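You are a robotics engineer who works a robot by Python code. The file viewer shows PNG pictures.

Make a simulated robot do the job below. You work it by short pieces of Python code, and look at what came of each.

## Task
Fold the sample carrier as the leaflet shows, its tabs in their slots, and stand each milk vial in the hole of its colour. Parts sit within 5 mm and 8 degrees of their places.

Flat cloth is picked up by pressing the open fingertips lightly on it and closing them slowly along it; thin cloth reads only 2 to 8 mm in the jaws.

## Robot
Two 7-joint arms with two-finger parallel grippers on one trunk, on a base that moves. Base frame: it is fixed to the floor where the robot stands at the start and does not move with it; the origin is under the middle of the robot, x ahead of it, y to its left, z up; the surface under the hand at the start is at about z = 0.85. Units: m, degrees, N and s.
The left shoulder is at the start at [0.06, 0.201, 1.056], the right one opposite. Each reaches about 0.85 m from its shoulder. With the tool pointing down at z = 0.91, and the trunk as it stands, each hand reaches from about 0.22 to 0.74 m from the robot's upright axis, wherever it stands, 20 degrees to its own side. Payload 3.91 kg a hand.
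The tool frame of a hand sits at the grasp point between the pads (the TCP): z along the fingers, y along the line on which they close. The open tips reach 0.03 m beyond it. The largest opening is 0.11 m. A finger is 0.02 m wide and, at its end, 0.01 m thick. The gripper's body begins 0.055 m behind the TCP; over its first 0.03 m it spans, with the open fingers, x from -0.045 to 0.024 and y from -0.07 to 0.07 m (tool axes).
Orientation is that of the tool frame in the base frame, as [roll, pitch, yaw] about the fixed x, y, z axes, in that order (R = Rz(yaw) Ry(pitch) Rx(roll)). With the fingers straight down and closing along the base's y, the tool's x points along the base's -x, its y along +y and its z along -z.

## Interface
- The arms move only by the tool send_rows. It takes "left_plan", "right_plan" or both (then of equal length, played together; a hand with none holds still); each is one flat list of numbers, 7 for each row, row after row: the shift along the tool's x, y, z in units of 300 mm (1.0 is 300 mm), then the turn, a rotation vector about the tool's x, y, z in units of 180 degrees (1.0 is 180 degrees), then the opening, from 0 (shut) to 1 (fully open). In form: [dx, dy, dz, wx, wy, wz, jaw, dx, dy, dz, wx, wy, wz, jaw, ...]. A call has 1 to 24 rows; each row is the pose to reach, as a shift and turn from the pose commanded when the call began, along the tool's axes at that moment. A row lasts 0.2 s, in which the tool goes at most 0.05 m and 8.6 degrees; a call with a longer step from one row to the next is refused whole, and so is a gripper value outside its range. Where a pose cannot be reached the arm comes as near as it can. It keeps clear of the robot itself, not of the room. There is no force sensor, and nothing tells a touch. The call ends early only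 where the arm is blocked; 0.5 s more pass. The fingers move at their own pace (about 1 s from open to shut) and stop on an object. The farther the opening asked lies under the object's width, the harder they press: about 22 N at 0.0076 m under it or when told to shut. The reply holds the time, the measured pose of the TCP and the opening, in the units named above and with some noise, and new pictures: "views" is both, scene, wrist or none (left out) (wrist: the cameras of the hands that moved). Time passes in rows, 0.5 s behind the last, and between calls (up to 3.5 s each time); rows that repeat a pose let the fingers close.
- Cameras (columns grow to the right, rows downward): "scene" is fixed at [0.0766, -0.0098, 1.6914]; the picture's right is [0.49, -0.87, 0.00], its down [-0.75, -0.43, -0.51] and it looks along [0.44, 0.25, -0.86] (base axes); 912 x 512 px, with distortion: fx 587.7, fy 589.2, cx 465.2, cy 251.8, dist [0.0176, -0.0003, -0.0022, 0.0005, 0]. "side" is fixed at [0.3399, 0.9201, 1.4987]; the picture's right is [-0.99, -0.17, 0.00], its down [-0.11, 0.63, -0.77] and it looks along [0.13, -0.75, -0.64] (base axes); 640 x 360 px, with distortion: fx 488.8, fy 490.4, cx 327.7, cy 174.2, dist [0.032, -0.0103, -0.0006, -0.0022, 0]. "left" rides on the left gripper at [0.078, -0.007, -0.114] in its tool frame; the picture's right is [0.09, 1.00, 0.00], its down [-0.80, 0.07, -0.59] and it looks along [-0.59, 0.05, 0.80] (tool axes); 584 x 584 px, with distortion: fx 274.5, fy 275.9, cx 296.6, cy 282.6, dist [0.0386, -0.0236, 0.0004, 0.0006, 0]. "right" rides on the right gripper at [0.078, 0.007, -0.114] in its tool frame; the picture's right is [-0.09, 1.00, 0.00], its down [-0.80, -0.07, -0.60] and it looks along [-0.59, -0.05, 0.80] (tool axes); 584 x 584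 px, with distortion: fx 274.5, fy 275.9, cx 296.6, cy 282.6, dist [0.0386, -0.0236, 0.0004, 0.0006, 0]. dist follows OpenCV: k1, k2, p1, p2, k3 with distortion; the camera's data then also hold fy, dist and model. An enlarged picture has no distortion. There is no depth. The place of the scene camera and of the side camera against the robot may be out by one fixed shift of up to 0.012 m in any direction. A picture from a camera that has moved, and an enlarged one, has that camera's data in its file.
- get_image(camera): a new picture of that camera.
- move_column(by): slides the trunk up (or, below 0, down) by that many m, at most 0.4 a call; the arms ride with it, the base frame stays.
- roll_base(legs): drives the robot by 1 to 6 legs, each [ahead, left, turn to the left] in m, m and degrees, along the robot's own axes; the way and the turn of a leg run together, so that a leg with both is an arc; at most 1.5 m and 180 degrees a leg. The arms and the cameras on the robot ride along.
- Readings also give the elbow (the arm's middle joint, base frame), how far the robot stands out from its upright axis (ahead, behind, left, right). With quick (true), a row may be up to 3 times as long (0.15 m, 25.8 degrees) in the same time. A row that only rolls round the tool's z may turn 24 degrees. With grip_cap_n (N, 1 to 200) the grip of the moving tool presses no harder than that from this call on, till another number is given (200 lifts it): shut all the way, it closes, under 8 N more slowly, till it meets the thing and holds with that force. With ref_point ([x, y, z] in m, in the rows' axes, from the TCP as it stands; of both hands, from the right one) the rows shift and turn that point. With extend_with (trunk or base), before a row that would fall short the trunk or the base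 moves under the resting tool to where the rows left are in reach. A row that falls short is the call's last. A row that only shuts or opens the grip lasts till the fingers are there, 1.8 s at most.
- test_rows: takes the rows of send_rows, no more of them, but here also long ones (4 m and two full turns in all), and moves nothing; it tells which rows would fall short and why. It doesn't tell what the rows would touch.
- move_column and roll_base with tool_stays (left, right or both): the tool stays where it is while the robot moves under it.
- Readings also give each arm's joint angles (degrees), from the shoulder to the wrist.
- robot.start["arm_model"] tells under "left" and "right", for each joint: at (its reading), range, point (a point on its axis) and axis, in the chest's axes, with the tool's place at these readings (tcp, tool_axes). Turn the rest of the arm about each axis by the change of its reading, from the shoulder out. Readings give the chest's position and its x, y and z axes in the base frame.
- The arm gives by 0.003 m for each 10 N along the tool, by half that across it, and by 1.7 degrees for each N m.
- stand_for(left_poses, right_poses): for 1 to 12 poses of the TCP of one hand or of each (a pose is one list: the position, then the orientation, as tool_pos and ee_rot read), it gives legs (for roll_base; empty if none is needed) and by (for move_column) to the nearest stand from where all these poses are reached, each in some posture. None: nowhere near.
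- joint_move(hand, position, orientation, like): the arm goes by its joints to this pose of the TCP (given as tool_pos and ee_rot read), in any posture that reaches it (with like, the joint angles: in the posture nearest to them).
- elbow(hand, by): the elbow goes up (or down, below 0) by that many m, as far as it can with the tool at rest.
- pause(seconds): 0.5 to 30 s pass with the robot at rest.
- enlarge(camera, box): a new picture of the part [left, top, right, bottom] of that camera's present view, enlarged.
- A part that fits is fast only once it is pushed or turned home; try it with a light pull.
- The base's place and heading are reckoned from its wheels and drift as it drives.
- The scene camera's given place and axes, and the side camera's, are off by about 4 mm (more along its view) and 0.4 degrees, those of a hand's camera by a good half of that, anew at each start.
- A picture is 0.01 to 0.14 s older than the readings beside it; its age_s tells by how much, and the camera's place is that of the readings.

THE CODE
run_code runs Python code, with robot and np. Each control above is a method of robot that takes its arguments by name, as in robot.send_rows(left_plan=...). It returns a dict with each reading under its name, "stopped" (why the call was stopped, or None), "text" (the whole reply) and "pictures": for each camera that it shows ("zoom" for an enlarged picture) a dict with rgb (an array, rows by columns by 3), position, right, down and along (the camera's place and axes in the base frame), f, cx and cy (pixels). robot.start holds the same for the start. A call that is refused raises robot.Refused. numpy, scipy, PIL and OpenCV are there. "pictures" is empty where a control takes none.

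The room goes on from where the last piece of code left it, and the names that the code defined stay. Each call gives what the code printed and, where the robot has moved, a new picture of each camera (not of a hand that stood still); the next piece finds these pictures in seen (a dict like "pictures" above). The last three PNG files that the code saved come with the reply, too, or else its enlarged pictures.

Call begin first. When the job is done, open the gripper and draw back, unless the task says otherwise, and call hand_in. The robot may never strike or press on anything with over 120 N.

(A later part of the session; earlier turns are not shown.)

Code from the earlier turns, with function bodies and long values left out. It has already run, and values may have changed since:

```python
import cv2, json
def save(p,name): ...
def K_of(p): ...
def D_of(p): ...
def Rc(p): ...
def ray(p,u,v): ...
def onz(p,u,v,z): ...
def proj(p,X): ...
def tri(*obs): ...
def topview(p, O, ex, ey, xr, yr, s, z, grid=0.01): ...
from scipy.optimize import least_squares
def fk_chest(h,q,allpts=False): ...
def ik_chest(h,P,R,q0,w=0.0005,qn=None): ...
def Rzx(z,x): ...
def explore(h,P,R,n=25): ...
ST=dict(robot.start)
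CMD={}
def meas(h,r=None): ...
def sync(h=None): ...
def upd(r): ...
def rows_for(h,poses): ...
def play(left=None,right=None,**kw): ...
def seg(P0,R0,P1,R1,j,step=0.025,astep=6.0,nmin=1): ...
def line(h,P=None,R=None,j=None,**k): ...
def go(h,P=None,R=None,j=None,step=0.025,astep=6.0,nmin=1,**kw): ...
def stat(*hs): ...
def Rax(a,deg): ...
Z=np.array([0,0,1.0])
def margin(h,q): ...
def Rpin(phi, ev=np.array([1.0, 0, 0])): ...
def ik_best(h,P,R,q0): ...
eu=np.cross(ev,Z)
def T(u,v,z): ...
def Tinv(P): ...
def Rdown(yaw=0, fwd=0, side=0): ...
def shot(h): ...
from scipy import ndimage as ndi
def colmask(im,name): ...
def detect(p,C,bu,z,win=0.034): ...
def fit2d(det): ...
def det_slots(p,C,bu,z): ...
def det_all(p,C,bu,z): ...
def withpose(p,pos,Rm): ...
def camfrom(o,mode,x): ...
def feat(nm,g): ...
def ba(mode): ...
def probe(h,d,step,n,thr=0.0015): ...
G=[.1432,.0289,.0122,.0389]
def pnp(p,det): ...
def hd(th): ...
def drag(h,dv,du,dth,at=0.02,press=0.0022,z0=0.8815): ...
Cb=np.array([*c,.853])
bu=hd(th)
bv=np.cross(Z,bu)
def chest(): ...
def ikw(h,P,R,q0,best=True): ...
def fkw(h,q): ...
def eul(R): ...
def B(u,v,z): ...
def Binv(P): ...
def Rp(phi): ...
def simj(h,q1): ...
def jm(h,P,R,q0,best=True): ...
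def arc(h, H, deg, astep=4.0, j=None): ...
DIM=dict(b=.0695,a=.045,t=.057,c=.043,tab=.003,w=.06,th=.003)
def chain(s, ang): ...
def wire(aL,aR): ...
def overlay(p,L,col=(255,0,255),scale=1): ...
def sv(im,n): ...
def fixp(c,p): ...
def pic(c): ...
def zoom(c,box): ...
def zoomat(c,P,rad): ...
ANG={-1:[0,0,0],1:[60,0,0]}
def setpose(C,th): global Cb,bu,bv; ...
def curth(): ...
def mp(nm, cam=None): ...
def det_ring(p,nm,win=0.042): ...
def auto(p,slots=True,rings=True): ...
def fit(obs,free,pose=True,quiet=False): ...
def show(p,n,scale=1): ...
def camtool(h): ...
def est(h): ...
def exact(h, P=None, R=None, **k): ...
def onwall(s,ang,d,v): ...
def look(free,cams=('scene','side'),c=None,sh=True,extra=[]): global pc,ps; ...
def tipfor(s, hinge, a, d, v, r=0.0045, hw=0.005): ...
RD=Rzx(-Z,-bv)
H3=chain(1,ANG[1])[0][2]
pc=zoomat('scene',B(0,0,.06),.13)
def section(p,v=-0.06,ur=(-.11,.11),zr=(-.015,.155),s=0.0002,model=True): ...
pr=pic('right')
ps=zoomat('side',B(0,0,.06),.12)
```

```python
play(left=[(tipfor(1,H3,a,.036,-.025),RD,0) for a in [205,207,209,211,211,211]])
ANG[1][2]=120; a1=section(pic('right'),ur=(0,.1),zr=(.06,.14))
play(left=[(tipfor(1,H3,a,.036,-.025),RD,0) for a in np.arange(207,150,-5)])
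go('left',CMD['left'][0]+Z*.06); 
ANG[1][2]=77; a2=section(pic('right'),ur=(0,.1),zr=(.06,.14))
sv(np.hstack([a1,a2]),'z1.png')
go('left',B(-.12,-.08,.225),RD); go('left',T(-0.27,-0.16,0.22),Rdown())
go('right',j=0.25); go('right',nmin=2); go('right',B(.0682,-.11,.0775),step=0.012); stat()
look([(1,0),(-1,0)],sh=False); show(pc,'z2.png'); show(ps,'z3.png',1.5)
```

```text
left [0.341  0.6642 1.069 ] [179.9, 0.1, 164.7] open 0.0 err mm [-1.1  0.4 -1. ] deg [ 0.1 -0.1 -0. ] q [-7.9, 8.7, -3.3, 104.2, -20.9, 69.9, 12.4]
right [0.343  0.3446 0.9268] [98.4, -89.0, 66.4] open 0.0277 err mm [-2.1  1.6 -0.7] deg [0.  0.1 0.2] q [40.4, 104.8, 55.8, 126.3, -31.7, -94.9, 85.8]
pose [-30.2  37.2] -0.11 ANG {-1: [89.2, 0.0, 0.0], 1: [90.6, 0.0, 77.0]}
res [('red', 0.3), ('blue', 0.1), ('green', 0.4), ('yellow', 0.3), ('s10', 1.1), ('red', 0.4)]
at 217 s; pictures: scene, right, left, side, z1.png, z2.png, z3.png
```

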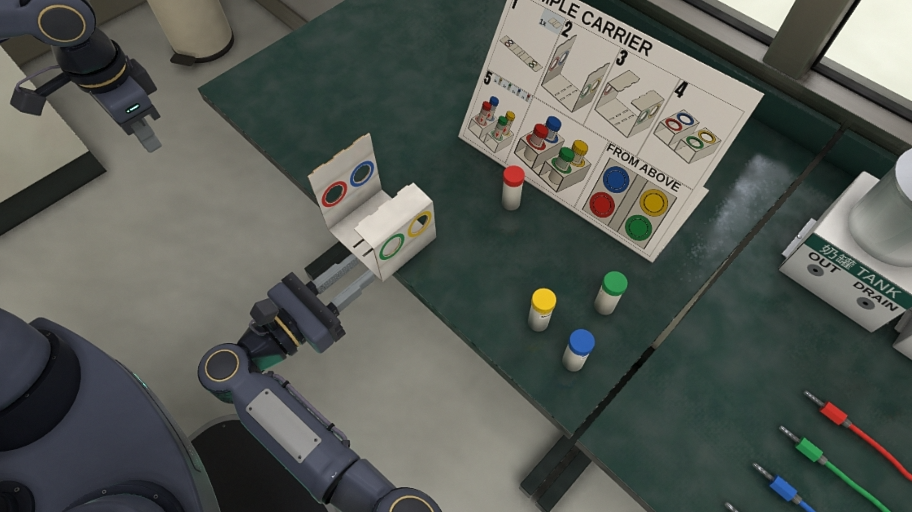

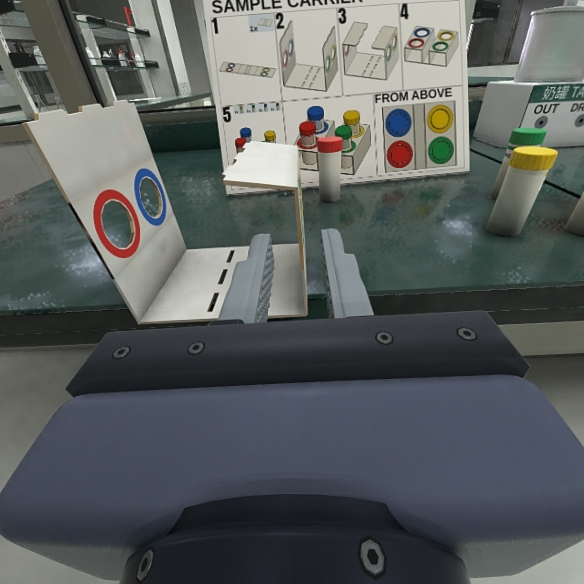

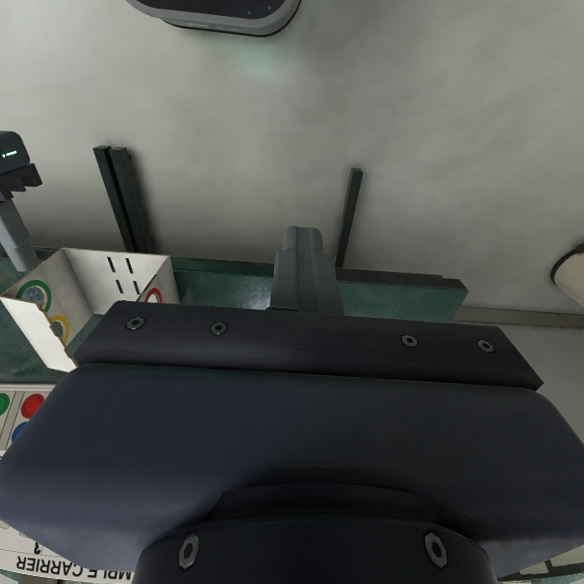

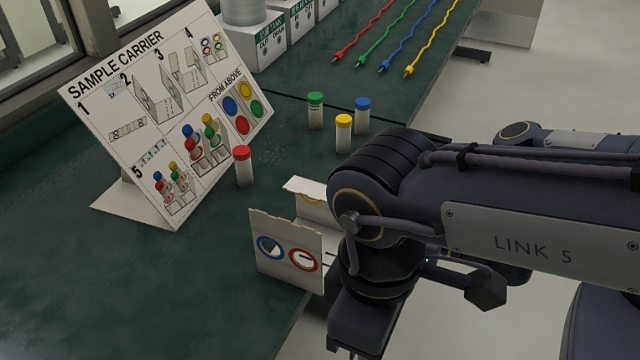

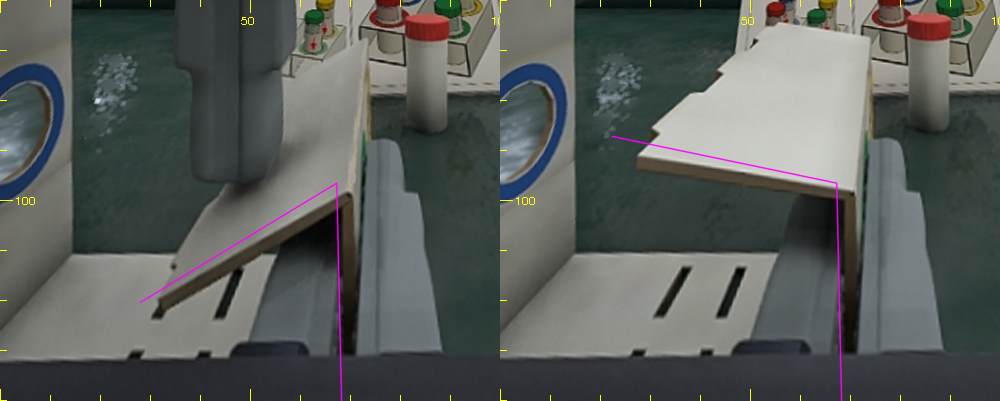

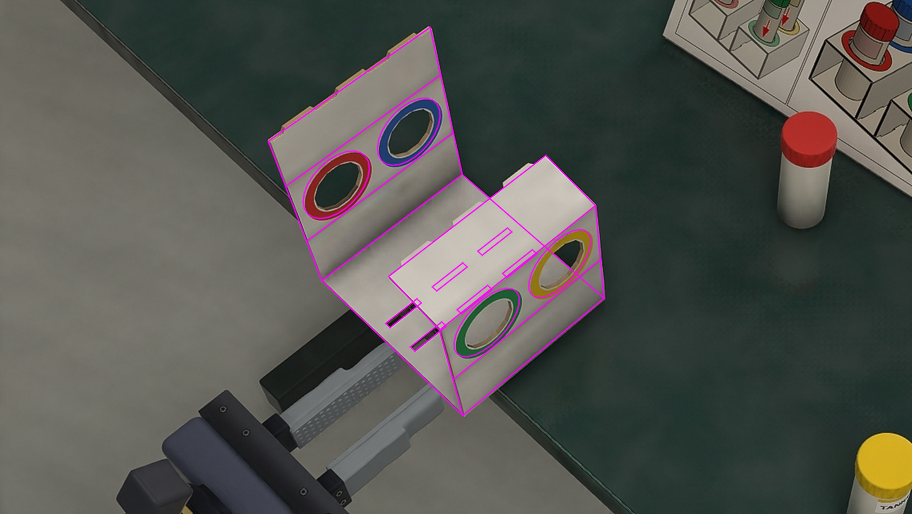

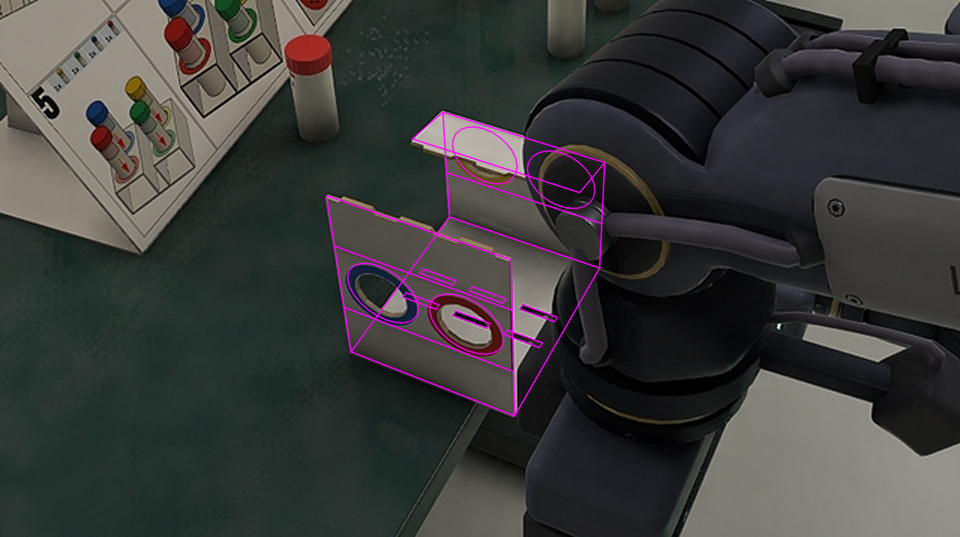

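```python
ANG[1][2]=79
go('right',B(.16,-.135,.10),Rp(135),j=0.0,astep=8); go('right',B(.27,-.14,.15),Rp(180),astep=8); stat('right')
QDR=[-12.5,10,0.6,103.3,-20.5,72.3,20.4]
Pd=T(0.24,-0.16,0.22); q,e=ikw('right',Pd,Rdown(),QDR,False); print(q.round(0)); simj('right',q)
q,e=ikw('left',B(-.22,-.14,.14),Rp(0),[4.8,42.5,-9.3,143.4,-11.5,-96.4,75.2],False); print(q.round(0)); simj('left',q)
```

```text
right [0.2643 0.1608 0.998 ] [89.9, -0.3, 75.1] open 0.0004 err mm [ 1.6  3.5 -2. ] deg [ 0.3 -0.2  0.5] q [56.5, 45.1, 38.6, 142.3, -25.1, -78.5, 46.4]
[ -6.   9.  -4. 103. -21.  71.  10.]
  tip [ 0.236 -0.075  0.149] wrist [ 0.237 -0.31   0.149] elbow [ 0.45  -0.372  0.369]
  tip [ 0.195 -0.055  0.113] wrist [ 0.242 -0.281  0.157] elbow [ 0.424 -0.359  0.398]
  tip [ 0.171 -0.048  0.081] wrist [ 0.245 -0.251  0.172] elbow [ 0.396 -0.353  0.425]
  tip [ 0.165 -0.049  0.06 ] wrist [ 0.247 -0.222  0.197] elbow [ 0.37  -0.355  0.451]
  tip [ 0.173 -0.057  0.055] wrist [ 0.247 -0.197  0.229] elbow [ 0.345 -0.364  0.474]
  tip [ 0.189 -0.071  0.067] wrist [ 0.245 -0.176  0.27 ] elbow [ 0.324 -0.379  0.493]
  tip [ 0.208 -0.092  0.096] wrist [ 0.243 -0.162  0.318] elbow [ 0.307 -0.4    0.509]
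  tip [ 0.225 -0.121  0.138] wrist [ 0.24  -0.156  0.37 ] elbow [ 0.295 -0.424  0.521]
  tip [ 0.24 -0.16  0.19] wrist [ 0.24  -0.16   0.425] elbow [ 0.289 -0.45   0.529]
[  6.  43. -10. 143. -13. -96.  76.]
  tip [-0.268 -0.163  0.19 ] wrist [-0.268 -0.164  0.425] elbow [-0.331 -0.451  0.531]
  tip [-0.247 -0.116  0.145] wrist [-0.264 -0.161  0.375] elbow [-0.328 -0.426  0.527]
  tip [-0.227 -0.079  0.111] wrist [-0.261 -0.166  0.327] elbow [-0.326 -0.402  0.52 ]
  tip [-0.213 -0.051  0.09 ] wrist [-0.259 -0.177  0.282] elbow [-0.325 -0.378  0.512]
  tip [-0.205 -0.033  0.08 ] wrist [-0.258 -0.195  0.242] elbow [-0.324 -0.355  0.502]
  tip [-0.206 -0.026  0.081] wrist [-0.256 -0.218  0.207] elbow [-0.324 -0.333  0.489]
  tip [-0.215 -0.03   0.092] wrist [-0.255 -0.246  0.178] elbow [-0.325 -0.312  0.475]
  tip [-0.23  -0.046  0.112] wrist [-0.253 -0.276  0.156] elbow [-0.326 -0.292  0.458]
  tip [-0.25  -0.072  0.14 ] wrist [-0.251 -0.307  0.14 ] elbow [-0.328 -0.273  0.44 ]
at 220 s; pictures: scene, right, side
```

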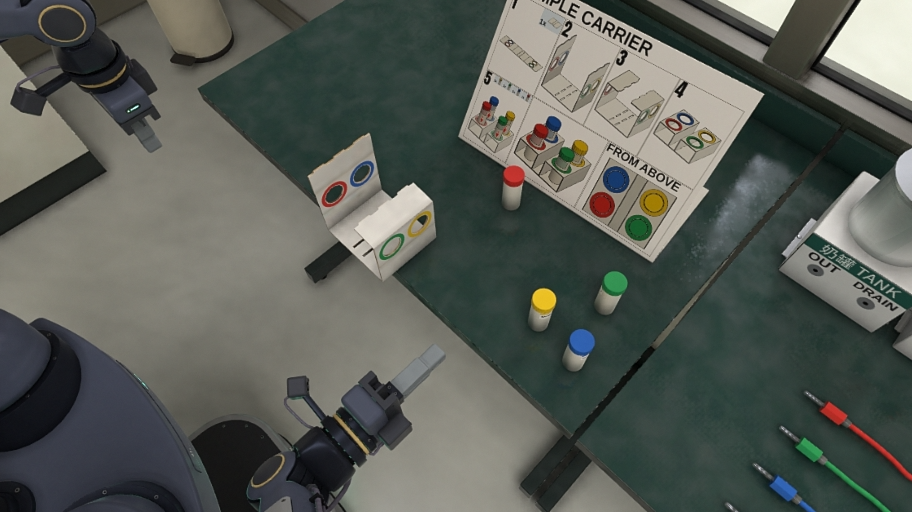

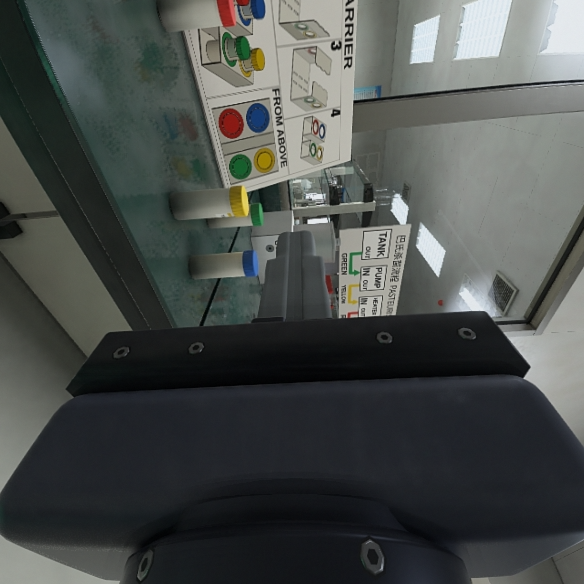

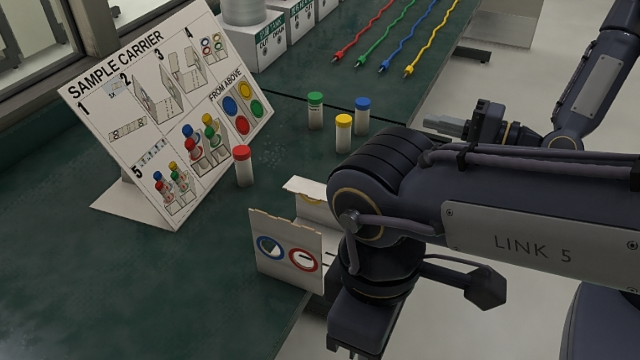

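```python
jm('right',T(0.24,-0.16,0.22),Rdown(),QDR,False)
jm('left',B(-.22,-.14,.14),Rp(0),[4.8,42.5,-9.3,143.4,-11.5,-96.4,75.2],False)
go('left',B(-.14,-.125,.09),Rp(90),j=0.25,astep=6); stat('left')
exact('left',B(-.0705,-.105,.0775),Rp(90.7),step=0.015); stat('left'); print(Tinv(ST['left_elbow']))
pl=pic('left'); sv(section(pl),'z1.png')
```

```text
wanted [ -6.   9.  -4. 103. -21.  71.  10.]
right [0.2082 0.1706 1.0705] [180.0, -0.4, 164.7] open 0.0004 err mm [ 0.3 -1.1  0.5] deg [ 0.1  0.4 -0. ] q [-5.1, 8.8, -2.7, 102.6, -20.8, 71.0, 9.5]
wanted [  5.  43. -10. 143. -13. -96.  76.]
left [0.3932 0.6302 0.9899] [-90.0, 0.0, -105.3] open 0.0 err mm [ 0.7  0.4 -0.1] deg [-0.  -0.   0.1] q [7.9, 42.2, -7.5, 143.1, -13.3, -96.2, 73.7]
left [0.3849 0.5485 0.9402] [158.9, -89.8, 5.6] open 0.0277 err mm [-0.9 -0.1  0.2] deg [-0.   0.2 -0.1] q [23.9, 65.9, 24.1, 135.8, -13.0, -104.0, 134.3]
left offset taken out [ 0.2  0.2 -0.1]
left [0.3873 0.4752 0.9287] [110.8, -89.2, 53.7] open 0.0277 err mm [ 0.6 -1.1  1.2] deg [ 0.   0.3 -0.1] q [15.6, 75.3, 30.4, 126.7, -6.3, -106.1, 129.5]
[-0.3351 -0.1879  0.2685]
at 235 s; pictures: scene, right, left, side, z1.png
```

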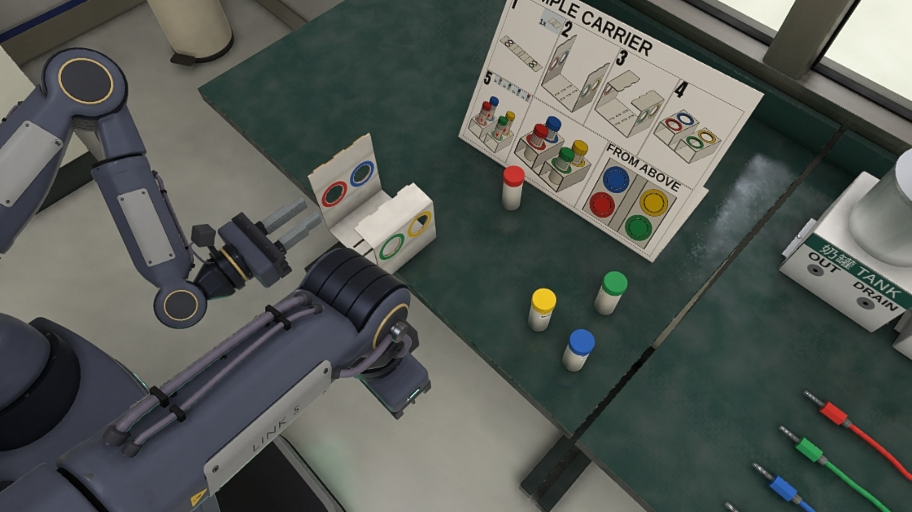

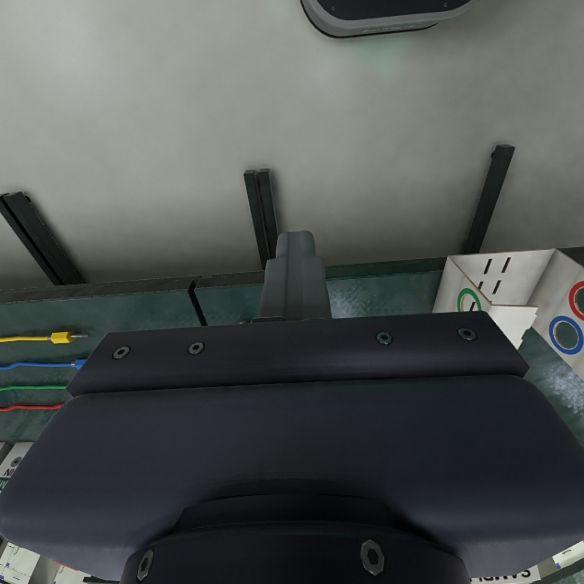

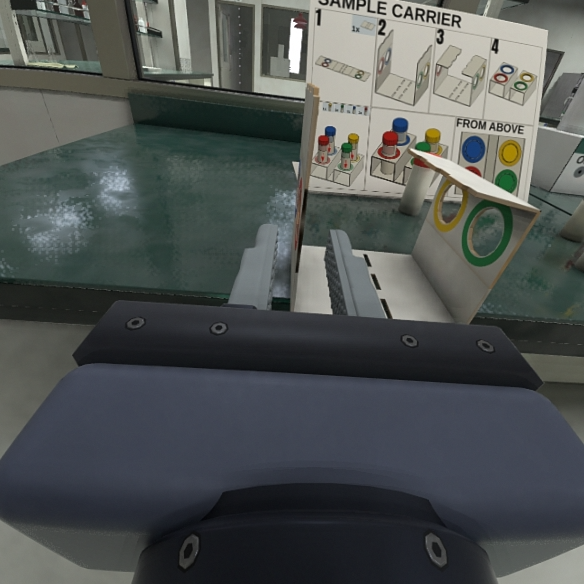

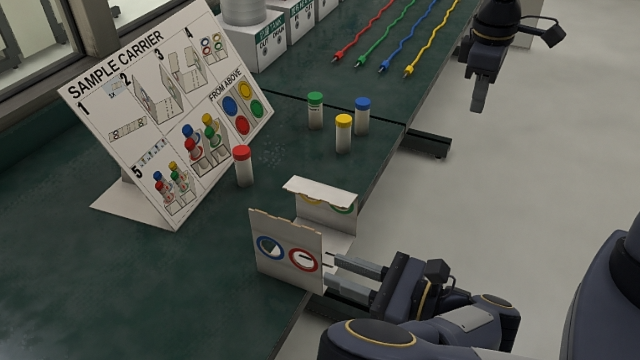

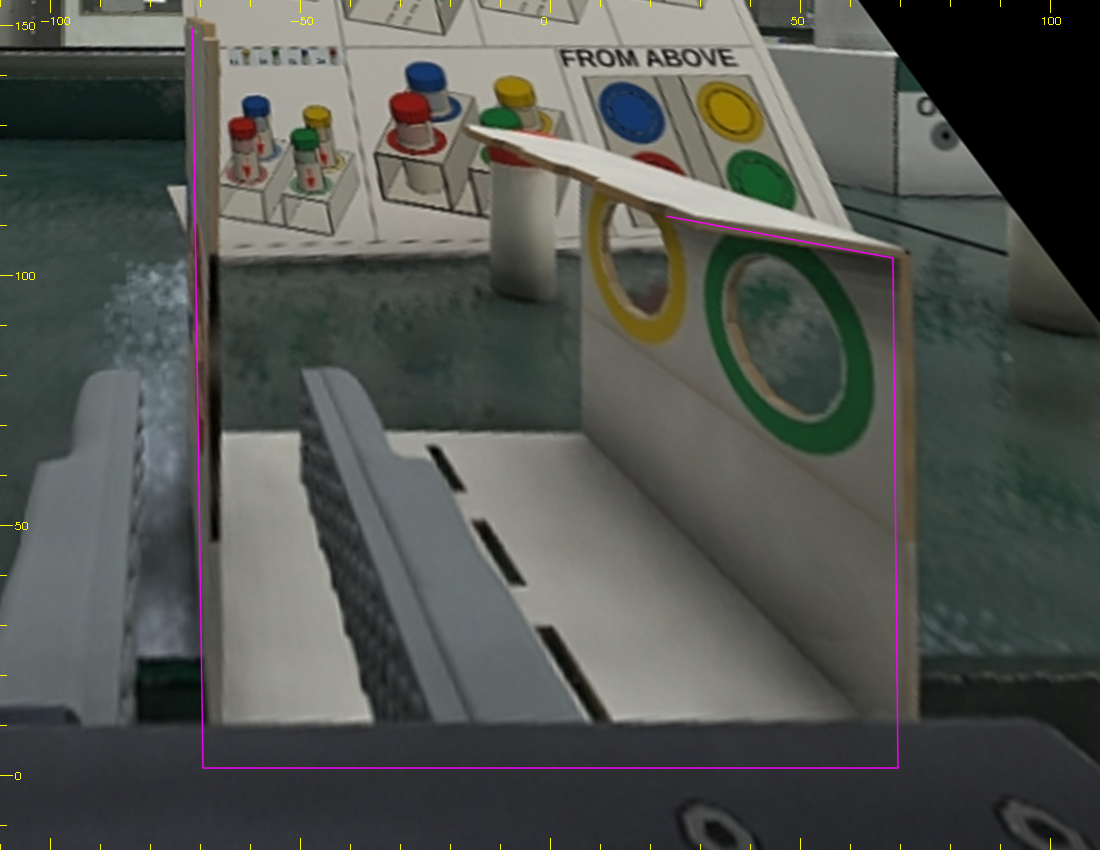

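```python
go('left',B(-.0705,-.036,.0775),step=0.01); go('left',j=0.0); go('left',nmin=1); stat('left')
go('right',T(0.24,-0.10,0.22),Rdown())
look([(1,0),(-1,0)],sh=False)
RD=Rzx(-Z,-bv); H3=chain(-1,ANG[-1])[0][2]*[-1,1]; print(H3)
go('right',B(.12,-.06,.225),RD); go('right',B(-.098,-.025,.212),RD); stat('right')
exact('right',tipfor(-1,H3,89,.036,-.025)-bu*.008,RD,step=0.012); stat('right')
play(right=[(tipfor(-1,H3,a,.036,-.025),RD,0) for a in np.arange(89,202,4)]); stat()
ANG[-1][2]=112
pl=pic('left'); sv(section(pl),'z1.png')
```

```text
left [0.4545 0.4585 0.927 ] [90.1, -88.8, 74.5] open 0.0025 err mm [ 1.3  0.5 -0.5] deg [-0.5  0.1 -0. ] q [16.2, 73.4, 31.1, 115.1, -5.7, -92.8, 130.9]
pose [-30.5  39.4] 1.31 ANG {-1: [90.2, 0.0, 0.0], 1: [90.6, 0.0, 79.0]}
res [('blue', 0.0), ('s10', 0.0)]
[0.0691 0.1035]
right [0.4733 0.4831 1.0612] [-179.9, 0.2, 166.2] open 0.0004 err mm [ 2.5  1.7 -0.8] deg [-0.1 -0.2  0.1] q [-34.7, 69.2, 2.3, 26.8, -18.6, 95.6, 34.2]
right offset taken out [ 0.9 -1.6 -0. ]
right [0.4691 0.4718 1.0153] [179.9, -0.2, 166.1] open 0.0004 err mm [ 0.6 -0.6  0.4] deg [0.1 0.2 0. ] q [-32.5, 66.9, 2.1, 38.8, -18.4, 85.9, 35.1]
left [0.4534 0.459  0.9265] [84.7, -89.0, 79.8] open 0.0025 err mm [ 0.2  1.  -1. ] deg [-0.3 -0.  -0.1] q [16.1, 72.8, 31.5, 115.5, -5.2, -92.7, 130.6]
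right [0.4556 0.4245 0.9752] [179.5, 0.0, 166.2] open 0.0004 err mm [-0.6  1.7 -0.1] deg [ 0.5 -0.1  0.1] q [-27.6, 61.5, 1.2, 53.9, -19.0, 75.0, 33.3]
at 252 s; pictures: scene, right, left, side, z1.png
```

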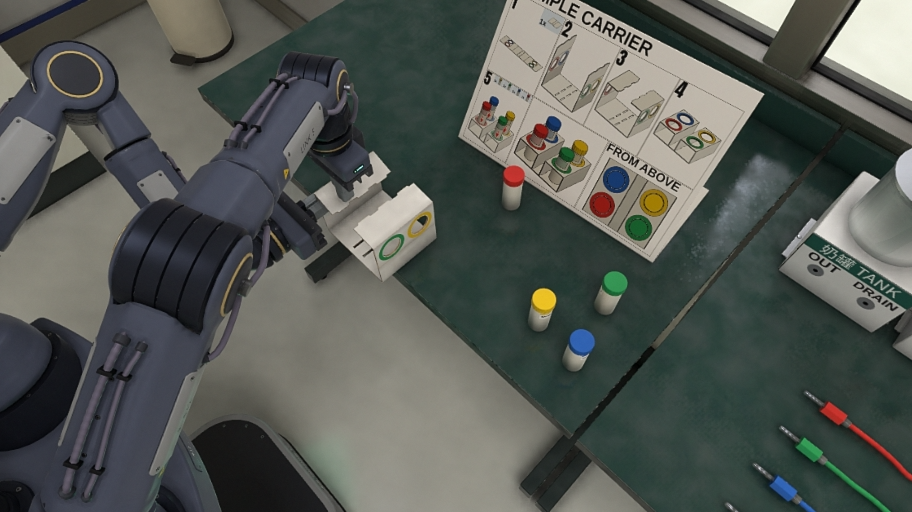

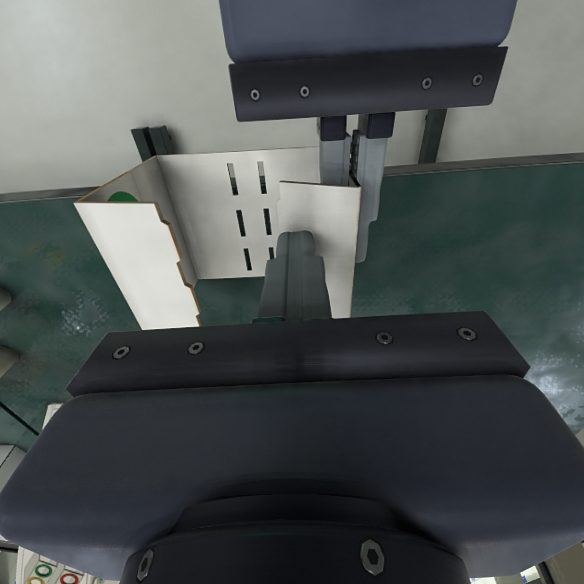

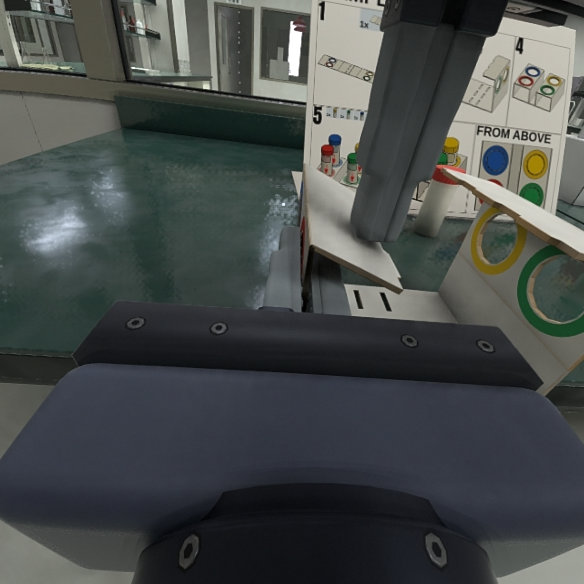

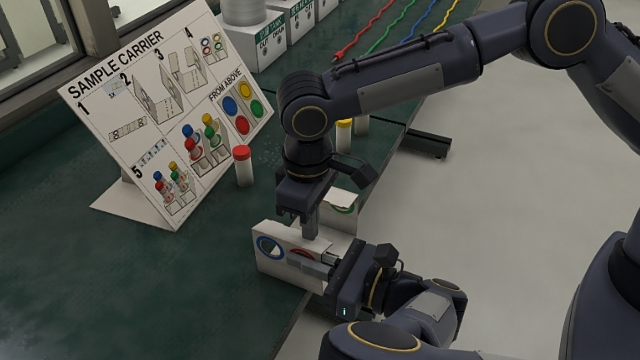

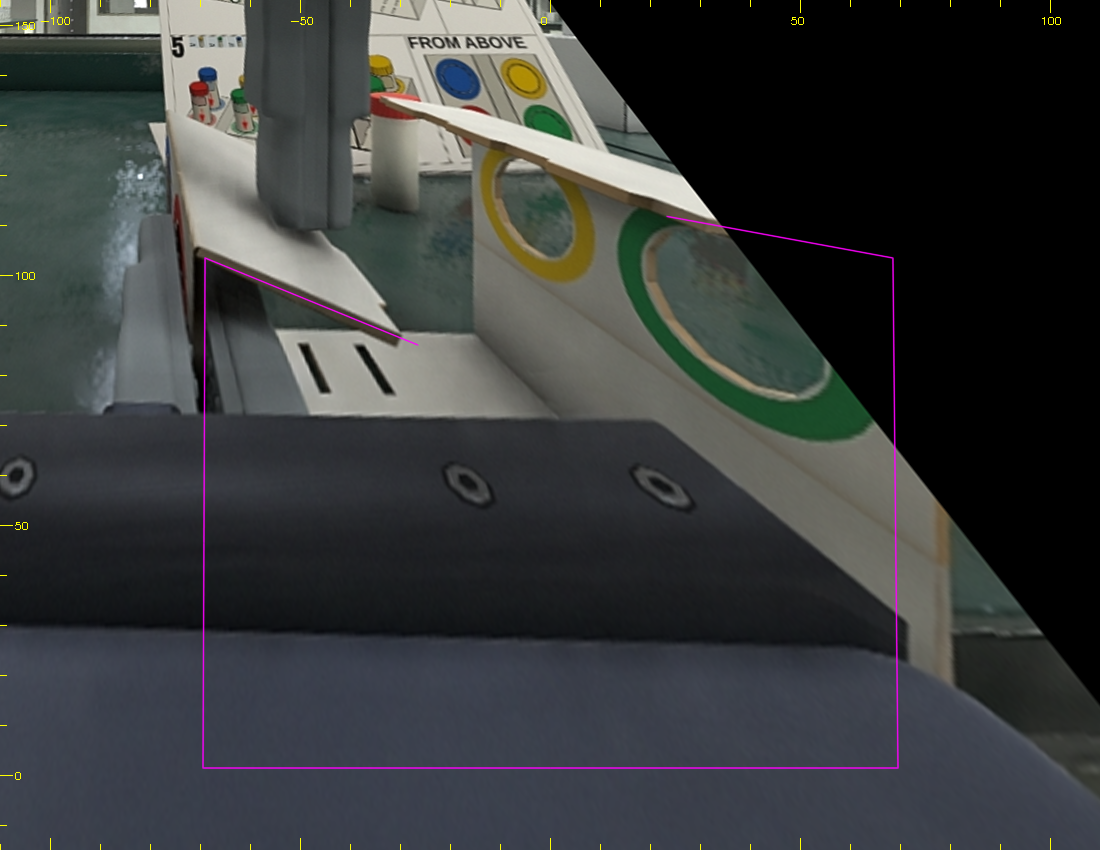

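```python
play(right=[(tipfor(-1,H3,a,.036,-.025),RD,0) for a in [203,205,207,208,208,208]])
ANG[-1][2]=120; a1=section(pic('left'),ur=(-.1,0),zr=(.06,.14))
play(right=[(tipfor(-1,H3,a,.036,-.025),RD,0) for a in np.arange(204,150,-5)])
go('right',CMD['right'][0]+Z*.05); 
ANG[-1][2]=79; a2=section(pic('left'),ur=(-.1,0),zr=(.06,.14))
sv(np.hstack([a1,a2]),'z1.png')
go('right',B(.12,-.06,.215),RD); go('right',T(0.36,-0.16,0.20),Rdown())
setpose(T(-.0305,.0375,.003),np.radians(-105.35))
go('left',j=0.25); go('left',nmin=2); go('left',B(-.0705,-.11,.0775),step=0.012); stat()
look([(1,0),(-1,0)],sh=False); show(pc,'z2.png'); show(ps,'z3.png',1.5)
```

```text
left [0.3805 0.4778 0.9282] [91.0, -88.9, 73.4] open 0.0279 err mm [-1.7 -0.1  0.7] deg [-0.4  0.1 -0.2] q [14.8, 75.5, 29.7, 127.7, -6.3, -107.9, 130.3]
right [0.1749 0.0585 1.0508] [179.9, 0.2, 164.8] open 0.0004 err mm [-1.4  2.5  0.8] deg [ 0.  -0.2  0.1] q [8.4, 9.5, -9.6, 98.1, -18.9, 67.2, -11.5]
pose [-28.9  37. ] -0.33 ANG {-1: [88.4, 0.0, 79.0], 1: [90.5, 0.0, 79.0]}
res [('green', 0.1), ('yellow', 0.0), ('s10', 2.0), ('red', 0.1), ('s10', 1.8)]
at 266 s; pictures: scene, right, left, side, z1.png, z2.png, z3.png
```

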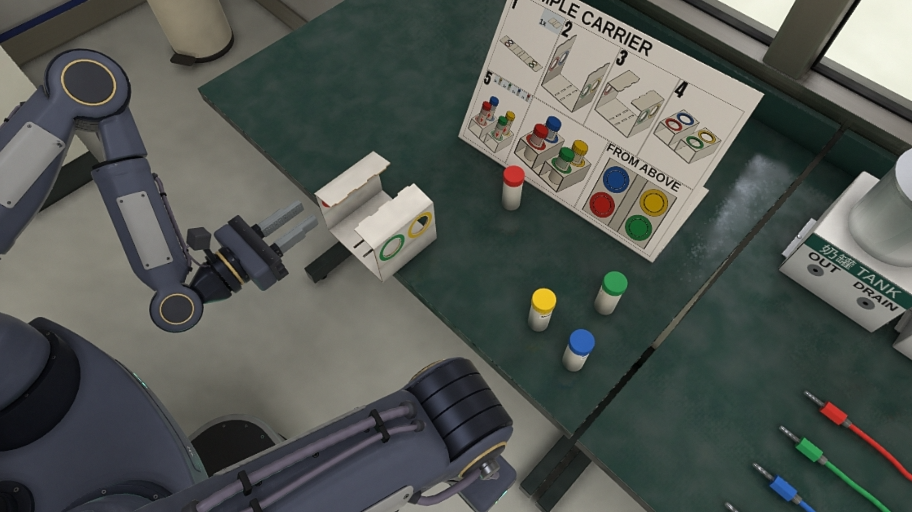

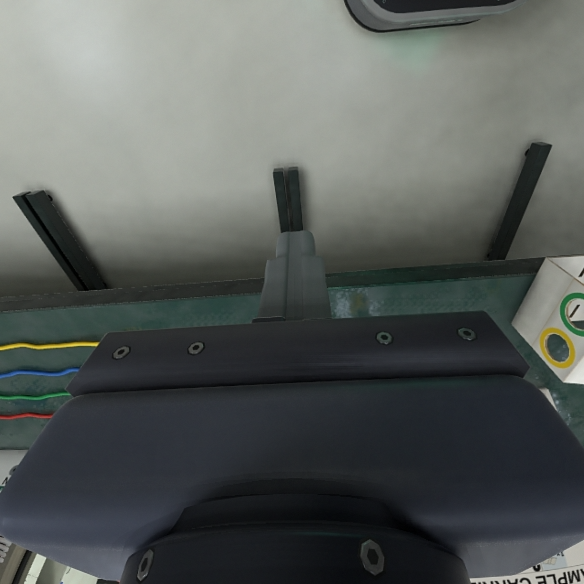

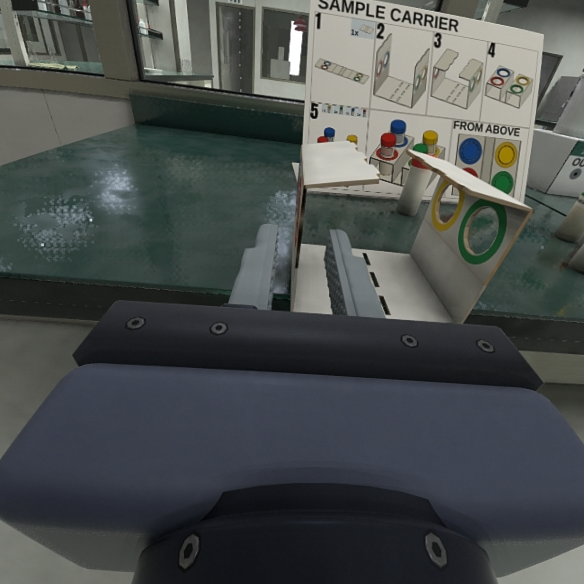

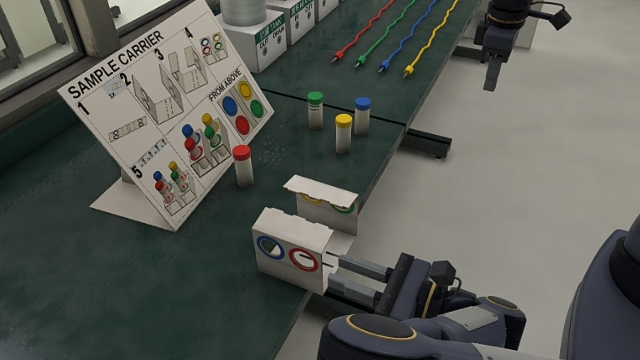

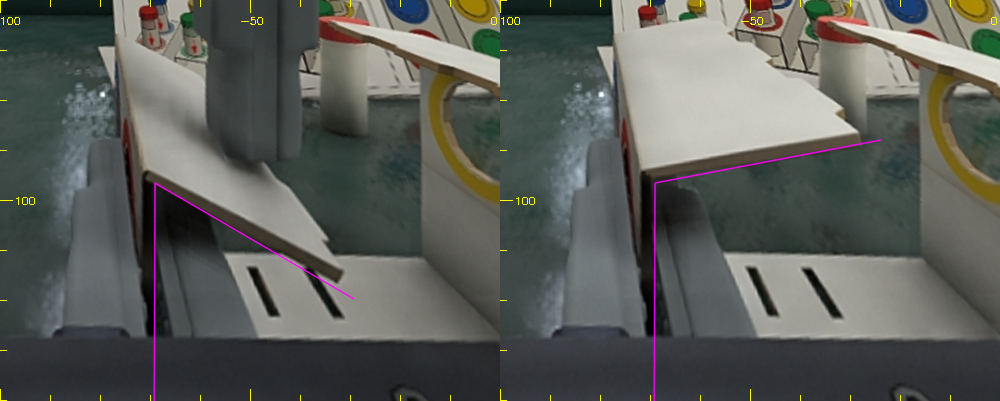

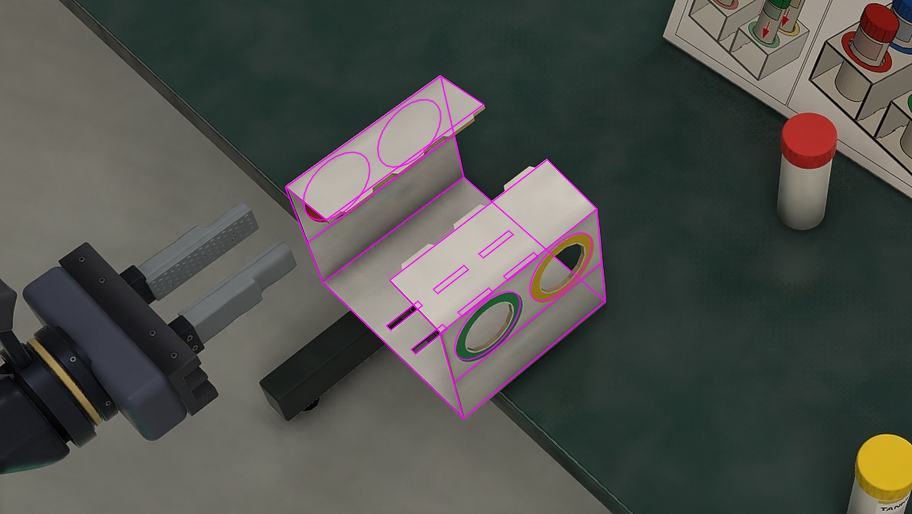

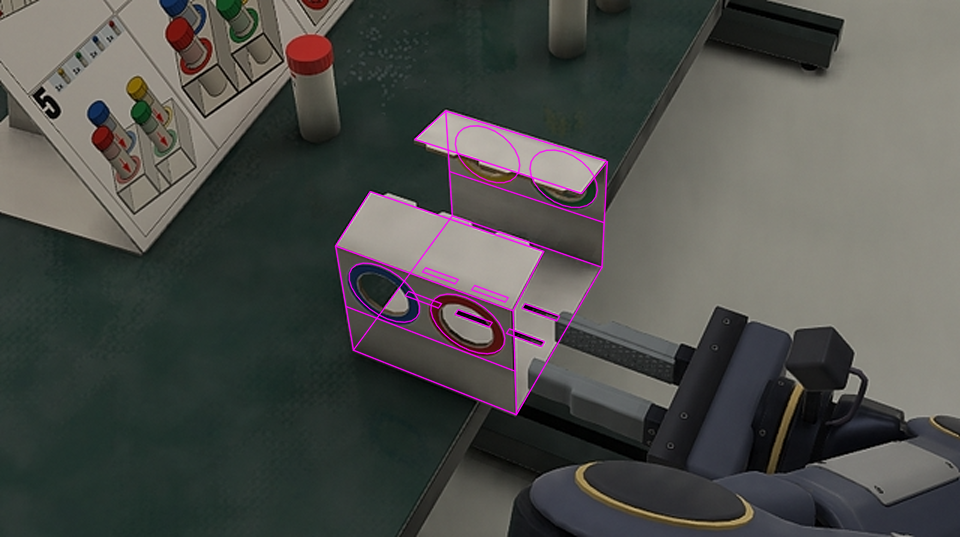

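```python
def onC(s,ang,d=.022,v=-.069,flip=True,du=0,dz=0):
    p,dd=chain(s,ang); c=p[2]+dd[2]*d; phi=np.degrees(np.arctan2(dd[2][1],dd[2][0]))+(180 if flip else 0)
    return B(c[0]+du,v,c[1]+dz),Rp(phi)
def stoppose(s,tilt=25,gap=0.0,v=-.03):
    t=np.radians(tilt); zt=np.array([-s*np.sin(t),-np.cos(t)]); xt=np.array([-s*np.cos(t),np.sin(t)])
    tip=np.array([s*(.071+gap+.0085),.0065]); c=tip-zt*.03
    return B(c[0],v,c[1]),Rzx(bu*zt[0]+Z*zt[1],bu*xt[0]+Z*xt[1])
for sh in (0,.04,.07,.10):
    print('shift',sh)
    for ang,v,q7 in (([90,0,79],-.11,20),([90,0,79],-.069,20),([90,45,90],-.069,70),([90,90,90],-.069,110),([90,90,90],-.10,110),([70,110,70],-.069,130)):
        P,R=onC(-1,ang,v=v); q,e=ikw('right',P+eu*sh,R,[40,100,55,115,-25,-95,q7],True); print('  ',q.round(0),round(e,4),round(margin('right',q)),Tinv(fkw('right',q)[2][3]).round(2))
    P,R=stoppose(-1); q,e=ikw('left',P+eu*sh,R,[-10,50,0,80,-20,70,110],True); print('  stop',q.round(0),round(e,4))
```

```text
shift 0
   [  13.  106.   61.  113.  -21. -108.  -12.] 0.0 7 [ 0.22 -0.19  0.1 ]
   [  11.   98.   58.  107.  -13. -102.   -3.] 0.0 13 [ 0.22 -0.17  0.15]
   [  17.   98.   52.  109.  -17. -101.   58.] 0.0 14 [ 0.26 -0.18  0.14]
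   [  15.   99.   44.  105.  -18. -101.  111.] 0.0 14 [ 0.24 -0.18  0.13]
   [  19.  104.   46.  110.  -24. -104.  105.] 0.0 11 [ 0.25 -0.19  0.1 ]
   [  13.   99.   43.  104.  -16. -101.   92.] 0.0 14 [ 0.23 -0.18  0.14]
  stop [ 5. 54. 11. 77. -5. 50. 95.] 0.0
shift 0.04
   [  21.  104.   60.  119.  -23. -105.  -13.] 0.0 10 [ 0.26 -0.2   0.1 ]
   [  18.   97.   58.  113.  -15. -100.   -4.] 0.0 15 [ 0.27 -0.18  0.14]
   [ 24.  96.  51. 114. -20. -98.  57.] 0.0 17 [ 0.3  -0.2   0.13]
   [ 23.  98.  44. 110. -22. -98. 109.] 0.0 17 [ 0.29 -0.19  0.13]
   [  27.  103.   45.  114.  -28. -102.  104.] 0.0 13 [ 0.29 -0.21  0.1 ]
   [ 22.  98.  43. 109. -21. -99.  90.] 0.0 16 [ 0.28 -0.19  0.13]
  stop [ 0. 56. 10. 76. -5. 48. 98.] 0.0
shift 0.07
   [  27.  102.   59.  123.  -24. -103.  -13.] 0.0 12 [ 0.3  -0.21  0.1 ]
   [ 24.  95.  58. 116. -17. -98.  -5.] 0.0 17 [ 0.3  -0.19  0.14]
   [ 30.  94.  51. 117. -21. -95.  57.] 0.0 20 [ 0.33 -0.21  0.13]
   [ 29.  96.  43. 113. -25. -96. 109.] 0.0 19 [ 0.32 -0.21  0.13]
   [ 32. 100.  44. 117. -30. -99. 104.] 0.0 16 [ 0.33 -0.22  0.1 ]
   [ 27.  97.  43. 112. -24. -96.  89.] 0.0 19 [ 0.31 -0.2   0.13]
  stop [ -2.  58.  12.  75.  -7.  47. 103.] 0.0
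shift 0.1
   [  32.  100.   58.  126.  -24. -101.  -12.] 0.0 14 [ 0.33 -0.22  0.1 ]
   [ 29.  93.  57. 120. -18. -96.  -5.] 0.0 19 [ 0.33 -0.21  0.14]
   [ 35.  92.  50. 120. -23. -92.  58.] 0.0 23 [ 0.36 -0.23  0.14]
   [ 34.  94.  42. 115. -27. -93. 110.] 0.0 22 [ 0.35 -0.22  0.13]
   [ 38.  98.  43. 120. -32. -96. 104.] 0.0 19 [ 0.36 -0.24  0.1 ]
   [ 33.  95.  42. 114. -26. -94.  90.] 0.0 21 [ 0.34 -0.22  0.13]
  stop [ -6.  59.  10.  73.  -5.  47. 105.] 0.0
at 266 s; pictures: none, as the robot has not moved
```

```python
def boxes():
    t=DIM['th']/2; w=DIM['w']; out=[]
    def bx(p0,p1,v0=-w,v1=w):
        e=(p1-p0)/np.linalg.norm(p1-p0); n=np.array([-e[1],e[0]])*t
        return [B(q[0],v,q[1]) for v in (v0,v1) for q in (p0-n,p1-n,p1+n,p0+n)]
    out.append(bx(np.array([-DIM['b'],t]),np.array([DIM['b'],t])))
    for s in (-1,1):
        p,dd=chain(s,ANG[s])
        for i in range(3): out.append(bx(p[i],p[i+1]))
        for v in (-G[3],0,G[3]): out.append(bx(p[3],p[4],v-.012,v+.012))
    return np.array(out)
EDG=[(0,1),(1,2),(2,3),(3,0),(4,5),(5,6),(6,7),(7,4),(0,4),(1,5),(2,6),(3,7)]
def sil_obs(p,win=0.003):
    bxs=boxes(); H,W=p['rgb'].shape[:2]; m=np.zeros((H*2,W*2),np.uint8)
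    for b_ in bxs: cv2.fillConvexPoly(m,np.round(cv2.convexHull(((proj(p,b_)+.5)*2-.5).astype(np.float32))*16).astype(np.int32),1,cv2.LINE_8,4)
    img=ndi.gaussian_filter(np.asarray(p['rgb']).astype(float).mean(2),0.7); obs=[]
    ins=lambda q: 0<=q[0]<W-1 and 0<=q[1]<H-1 and m[int(round((q[1]+.5)*2-.5)),int(round((q[0]+.5)*2-.5))]>0
    for bi,b_ in enumerate(bxs):
        for i,j in EDG:
            L=np.linalg.norm(b_[i]-b_[j])
            if L<0.035: continue
            for f in np.linspace(.08,.92,int(L/.006)):
                X=b_[i]*(1-f)+b_[j]*f; q,q2=proj(p,[X,X+(b_[j]-b_[i])*.02]); tt=q2-q
                if np.linalg.norm(tt)<1e-3 or (X-p['position'])@p['along']<.03: continue
                tt/=np.linalg.norm(tt); n=np.array([-tt[1],tt[0]]); mm=np.linalg.norm(X-p['position'])/p['f']; wpx=win/mm
                if not(wpx+2<q[0]<W-wpx-3 and wpx+2<q[1]<H-wpx-3): continue
                if ins(q+n*1.2) and not ins(q-n*1.2): n=-n
                if ins(q+n*1.2) or not ins(q-n*1.2) or ins(q+n*wpx): continue
                ss=np.arange(-wpx,wpx,.25); pr=ndi.map_coordinates(img,[q[1]+n[1]*ss,q[0]+n[0]*ss],order=1)
                lo=np.median(pr[-4:]); hi=pr[:len(pr)*2//3].max()
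                if lo>75 or hi-lo<35: continue
                g=-np.gradient(pr); g[pr>lo+0.8*(hi-lo)]=0
                ks=[k for k in range(1,len(g)-1) if g[k]>=g[k-1] and g[k]>=g[k+1] and g[k]>0.3*g.max()]
                if not ks: continue
                obs.append((p,bi,i,j,f,q+n*ss[ks[-1]],n,mm))
    return obs
def fit2(pics,free,pose=True,wins=(0.006,0.003,0.002),pts=[],quiet=False):
    for win in wins:
        so=sum([sil_obs(p,win) for p in pics],[]); ro=sum([auto(p,slots=False) for p in pics],[])+pts
        C_,t_=Cb.copy(),curth(); a0=np.array([ANG[s][i] for s,i in free],float)
        def f(x):
            if pose: setpose(C_+[x[0],x[1],0],t_+x[2])
            for (s,i),a in zip(free,x[3:]): ANG[s][i]=float(a*100)
            bxs=boxes(); r=[]
            for p in pics:
                oo=[o for o in so if o[0] is p]
                if not oo: continue
                X=np.array([bxs[o[1],o[2]]*(1-o[4])+bxs[o[1],o[3]]*o[4] for o in oo]); q=proj(p,X)
                r+=[(q[k]-o[5])@o[6]*o[7]*1000 for k,o in enumerate(oo)]
            for p,nm,uv in ro:
                P=mp(nm,p['position']); r+=list(3*(proj(p,P)[0]-uv)/p['f']*np.linalg.norm(P-p['position'])*1000)
            return np.concatenate([r,x[:2]*100,[x[2]*20],(x[3:]-a0/100)*10])
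        s=least_squares(f,np.concatenate([[0,0,0],a0/100]),x_scale=1e-2,loss='soft_l1',f_scale=0.5,diff_step=None); f(s.x)
    if not quiet: print('pose',(Tinv(Cb)[:2]*1000).round(1),round(np.degrees(curth())+105.25,2),'ANG',{k:np.round(v,1).tolist() for k,v in ANG.items()},'n',len(so),[o[1] for o in ro],'med res',np.median(np.abs(s.fun[:len(so)])).round(2) if so else None)
def look2(free,**k):
    global pc,ps
    pc=zoomat('scene',B(0,0,.04),.11); ps=zoomat('side',B(0,0,.04),.12); fit2([pc,ps],free,**k)
ALL=[(s,i) for s in (-1,1) for i in range(3)]
look2([(-1,0),(1,0),(-1,2),(1,2)])
P=B(*[chain(-1,ANG[-1])[0][1:3].mean(0)[0],-.062,.0765])
go('left',P,Rp(180-ANG[-1][0]),step=0.01); go('left',j=0.0); go('left',nmin=1)
C1=T(0.007,0.037,0.003); Rr=Rax(Z,-105.25-np.degrees(curth())); P,R=CMD['left']
go('left',C1+Rr@(P-Cb),Rr@R,step=0.005); setpose(C1,np.radians(-105.25)); stat('left')
go('left',j=0.25); go('left',nmin=2); go('left',CMD['left'][0]-bv*.045,step=0.012); go('left',B(-.15,-.125,.09)); stat('left')
look2([(-1,0),(1,0),(-1,2),(1,2)]); show(pc,'z2.png'); show(ps,'z3.png',1.5)
```

```text
pose [-28.9  36.9] -0.35 ANG {-1: [88.7, 0.0, 81.6], 1: [90.8, 0.0, 81.0]} n 195 ['green', 'yellow', 'red'] med res 0.13
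left [0.4175 0.4299 0.9274] [93.2, -88.3, 71.5] open 0.0026 err mm [-0.7  0.2  0.9] deg [-0.3  0.2 -0.1] q [11.6, 77.6, 33.5, 116.7, -2.9, -100.1, 128.5]
left [0.3775 0.5231 0.9413] [98.8, -88.4, 66.3] open 0.0275 err mm [-0.6  0.8  1.3] deg [-0.2  0.3  0.3] q [20.1, 68.8, 27.9, 134.8, -8.3, -107.0, 133.0]
pose [ 8.4 36.6] 0.2 ANG {-1: [87.6, 0.0, 81.3], 1: [90.7, 0.0, 80.5]} n 186 ['green', 'yellow', 'red'] med res 0.12
at 275 s; pictures: scene, left, side, z2.png, z3.png
```

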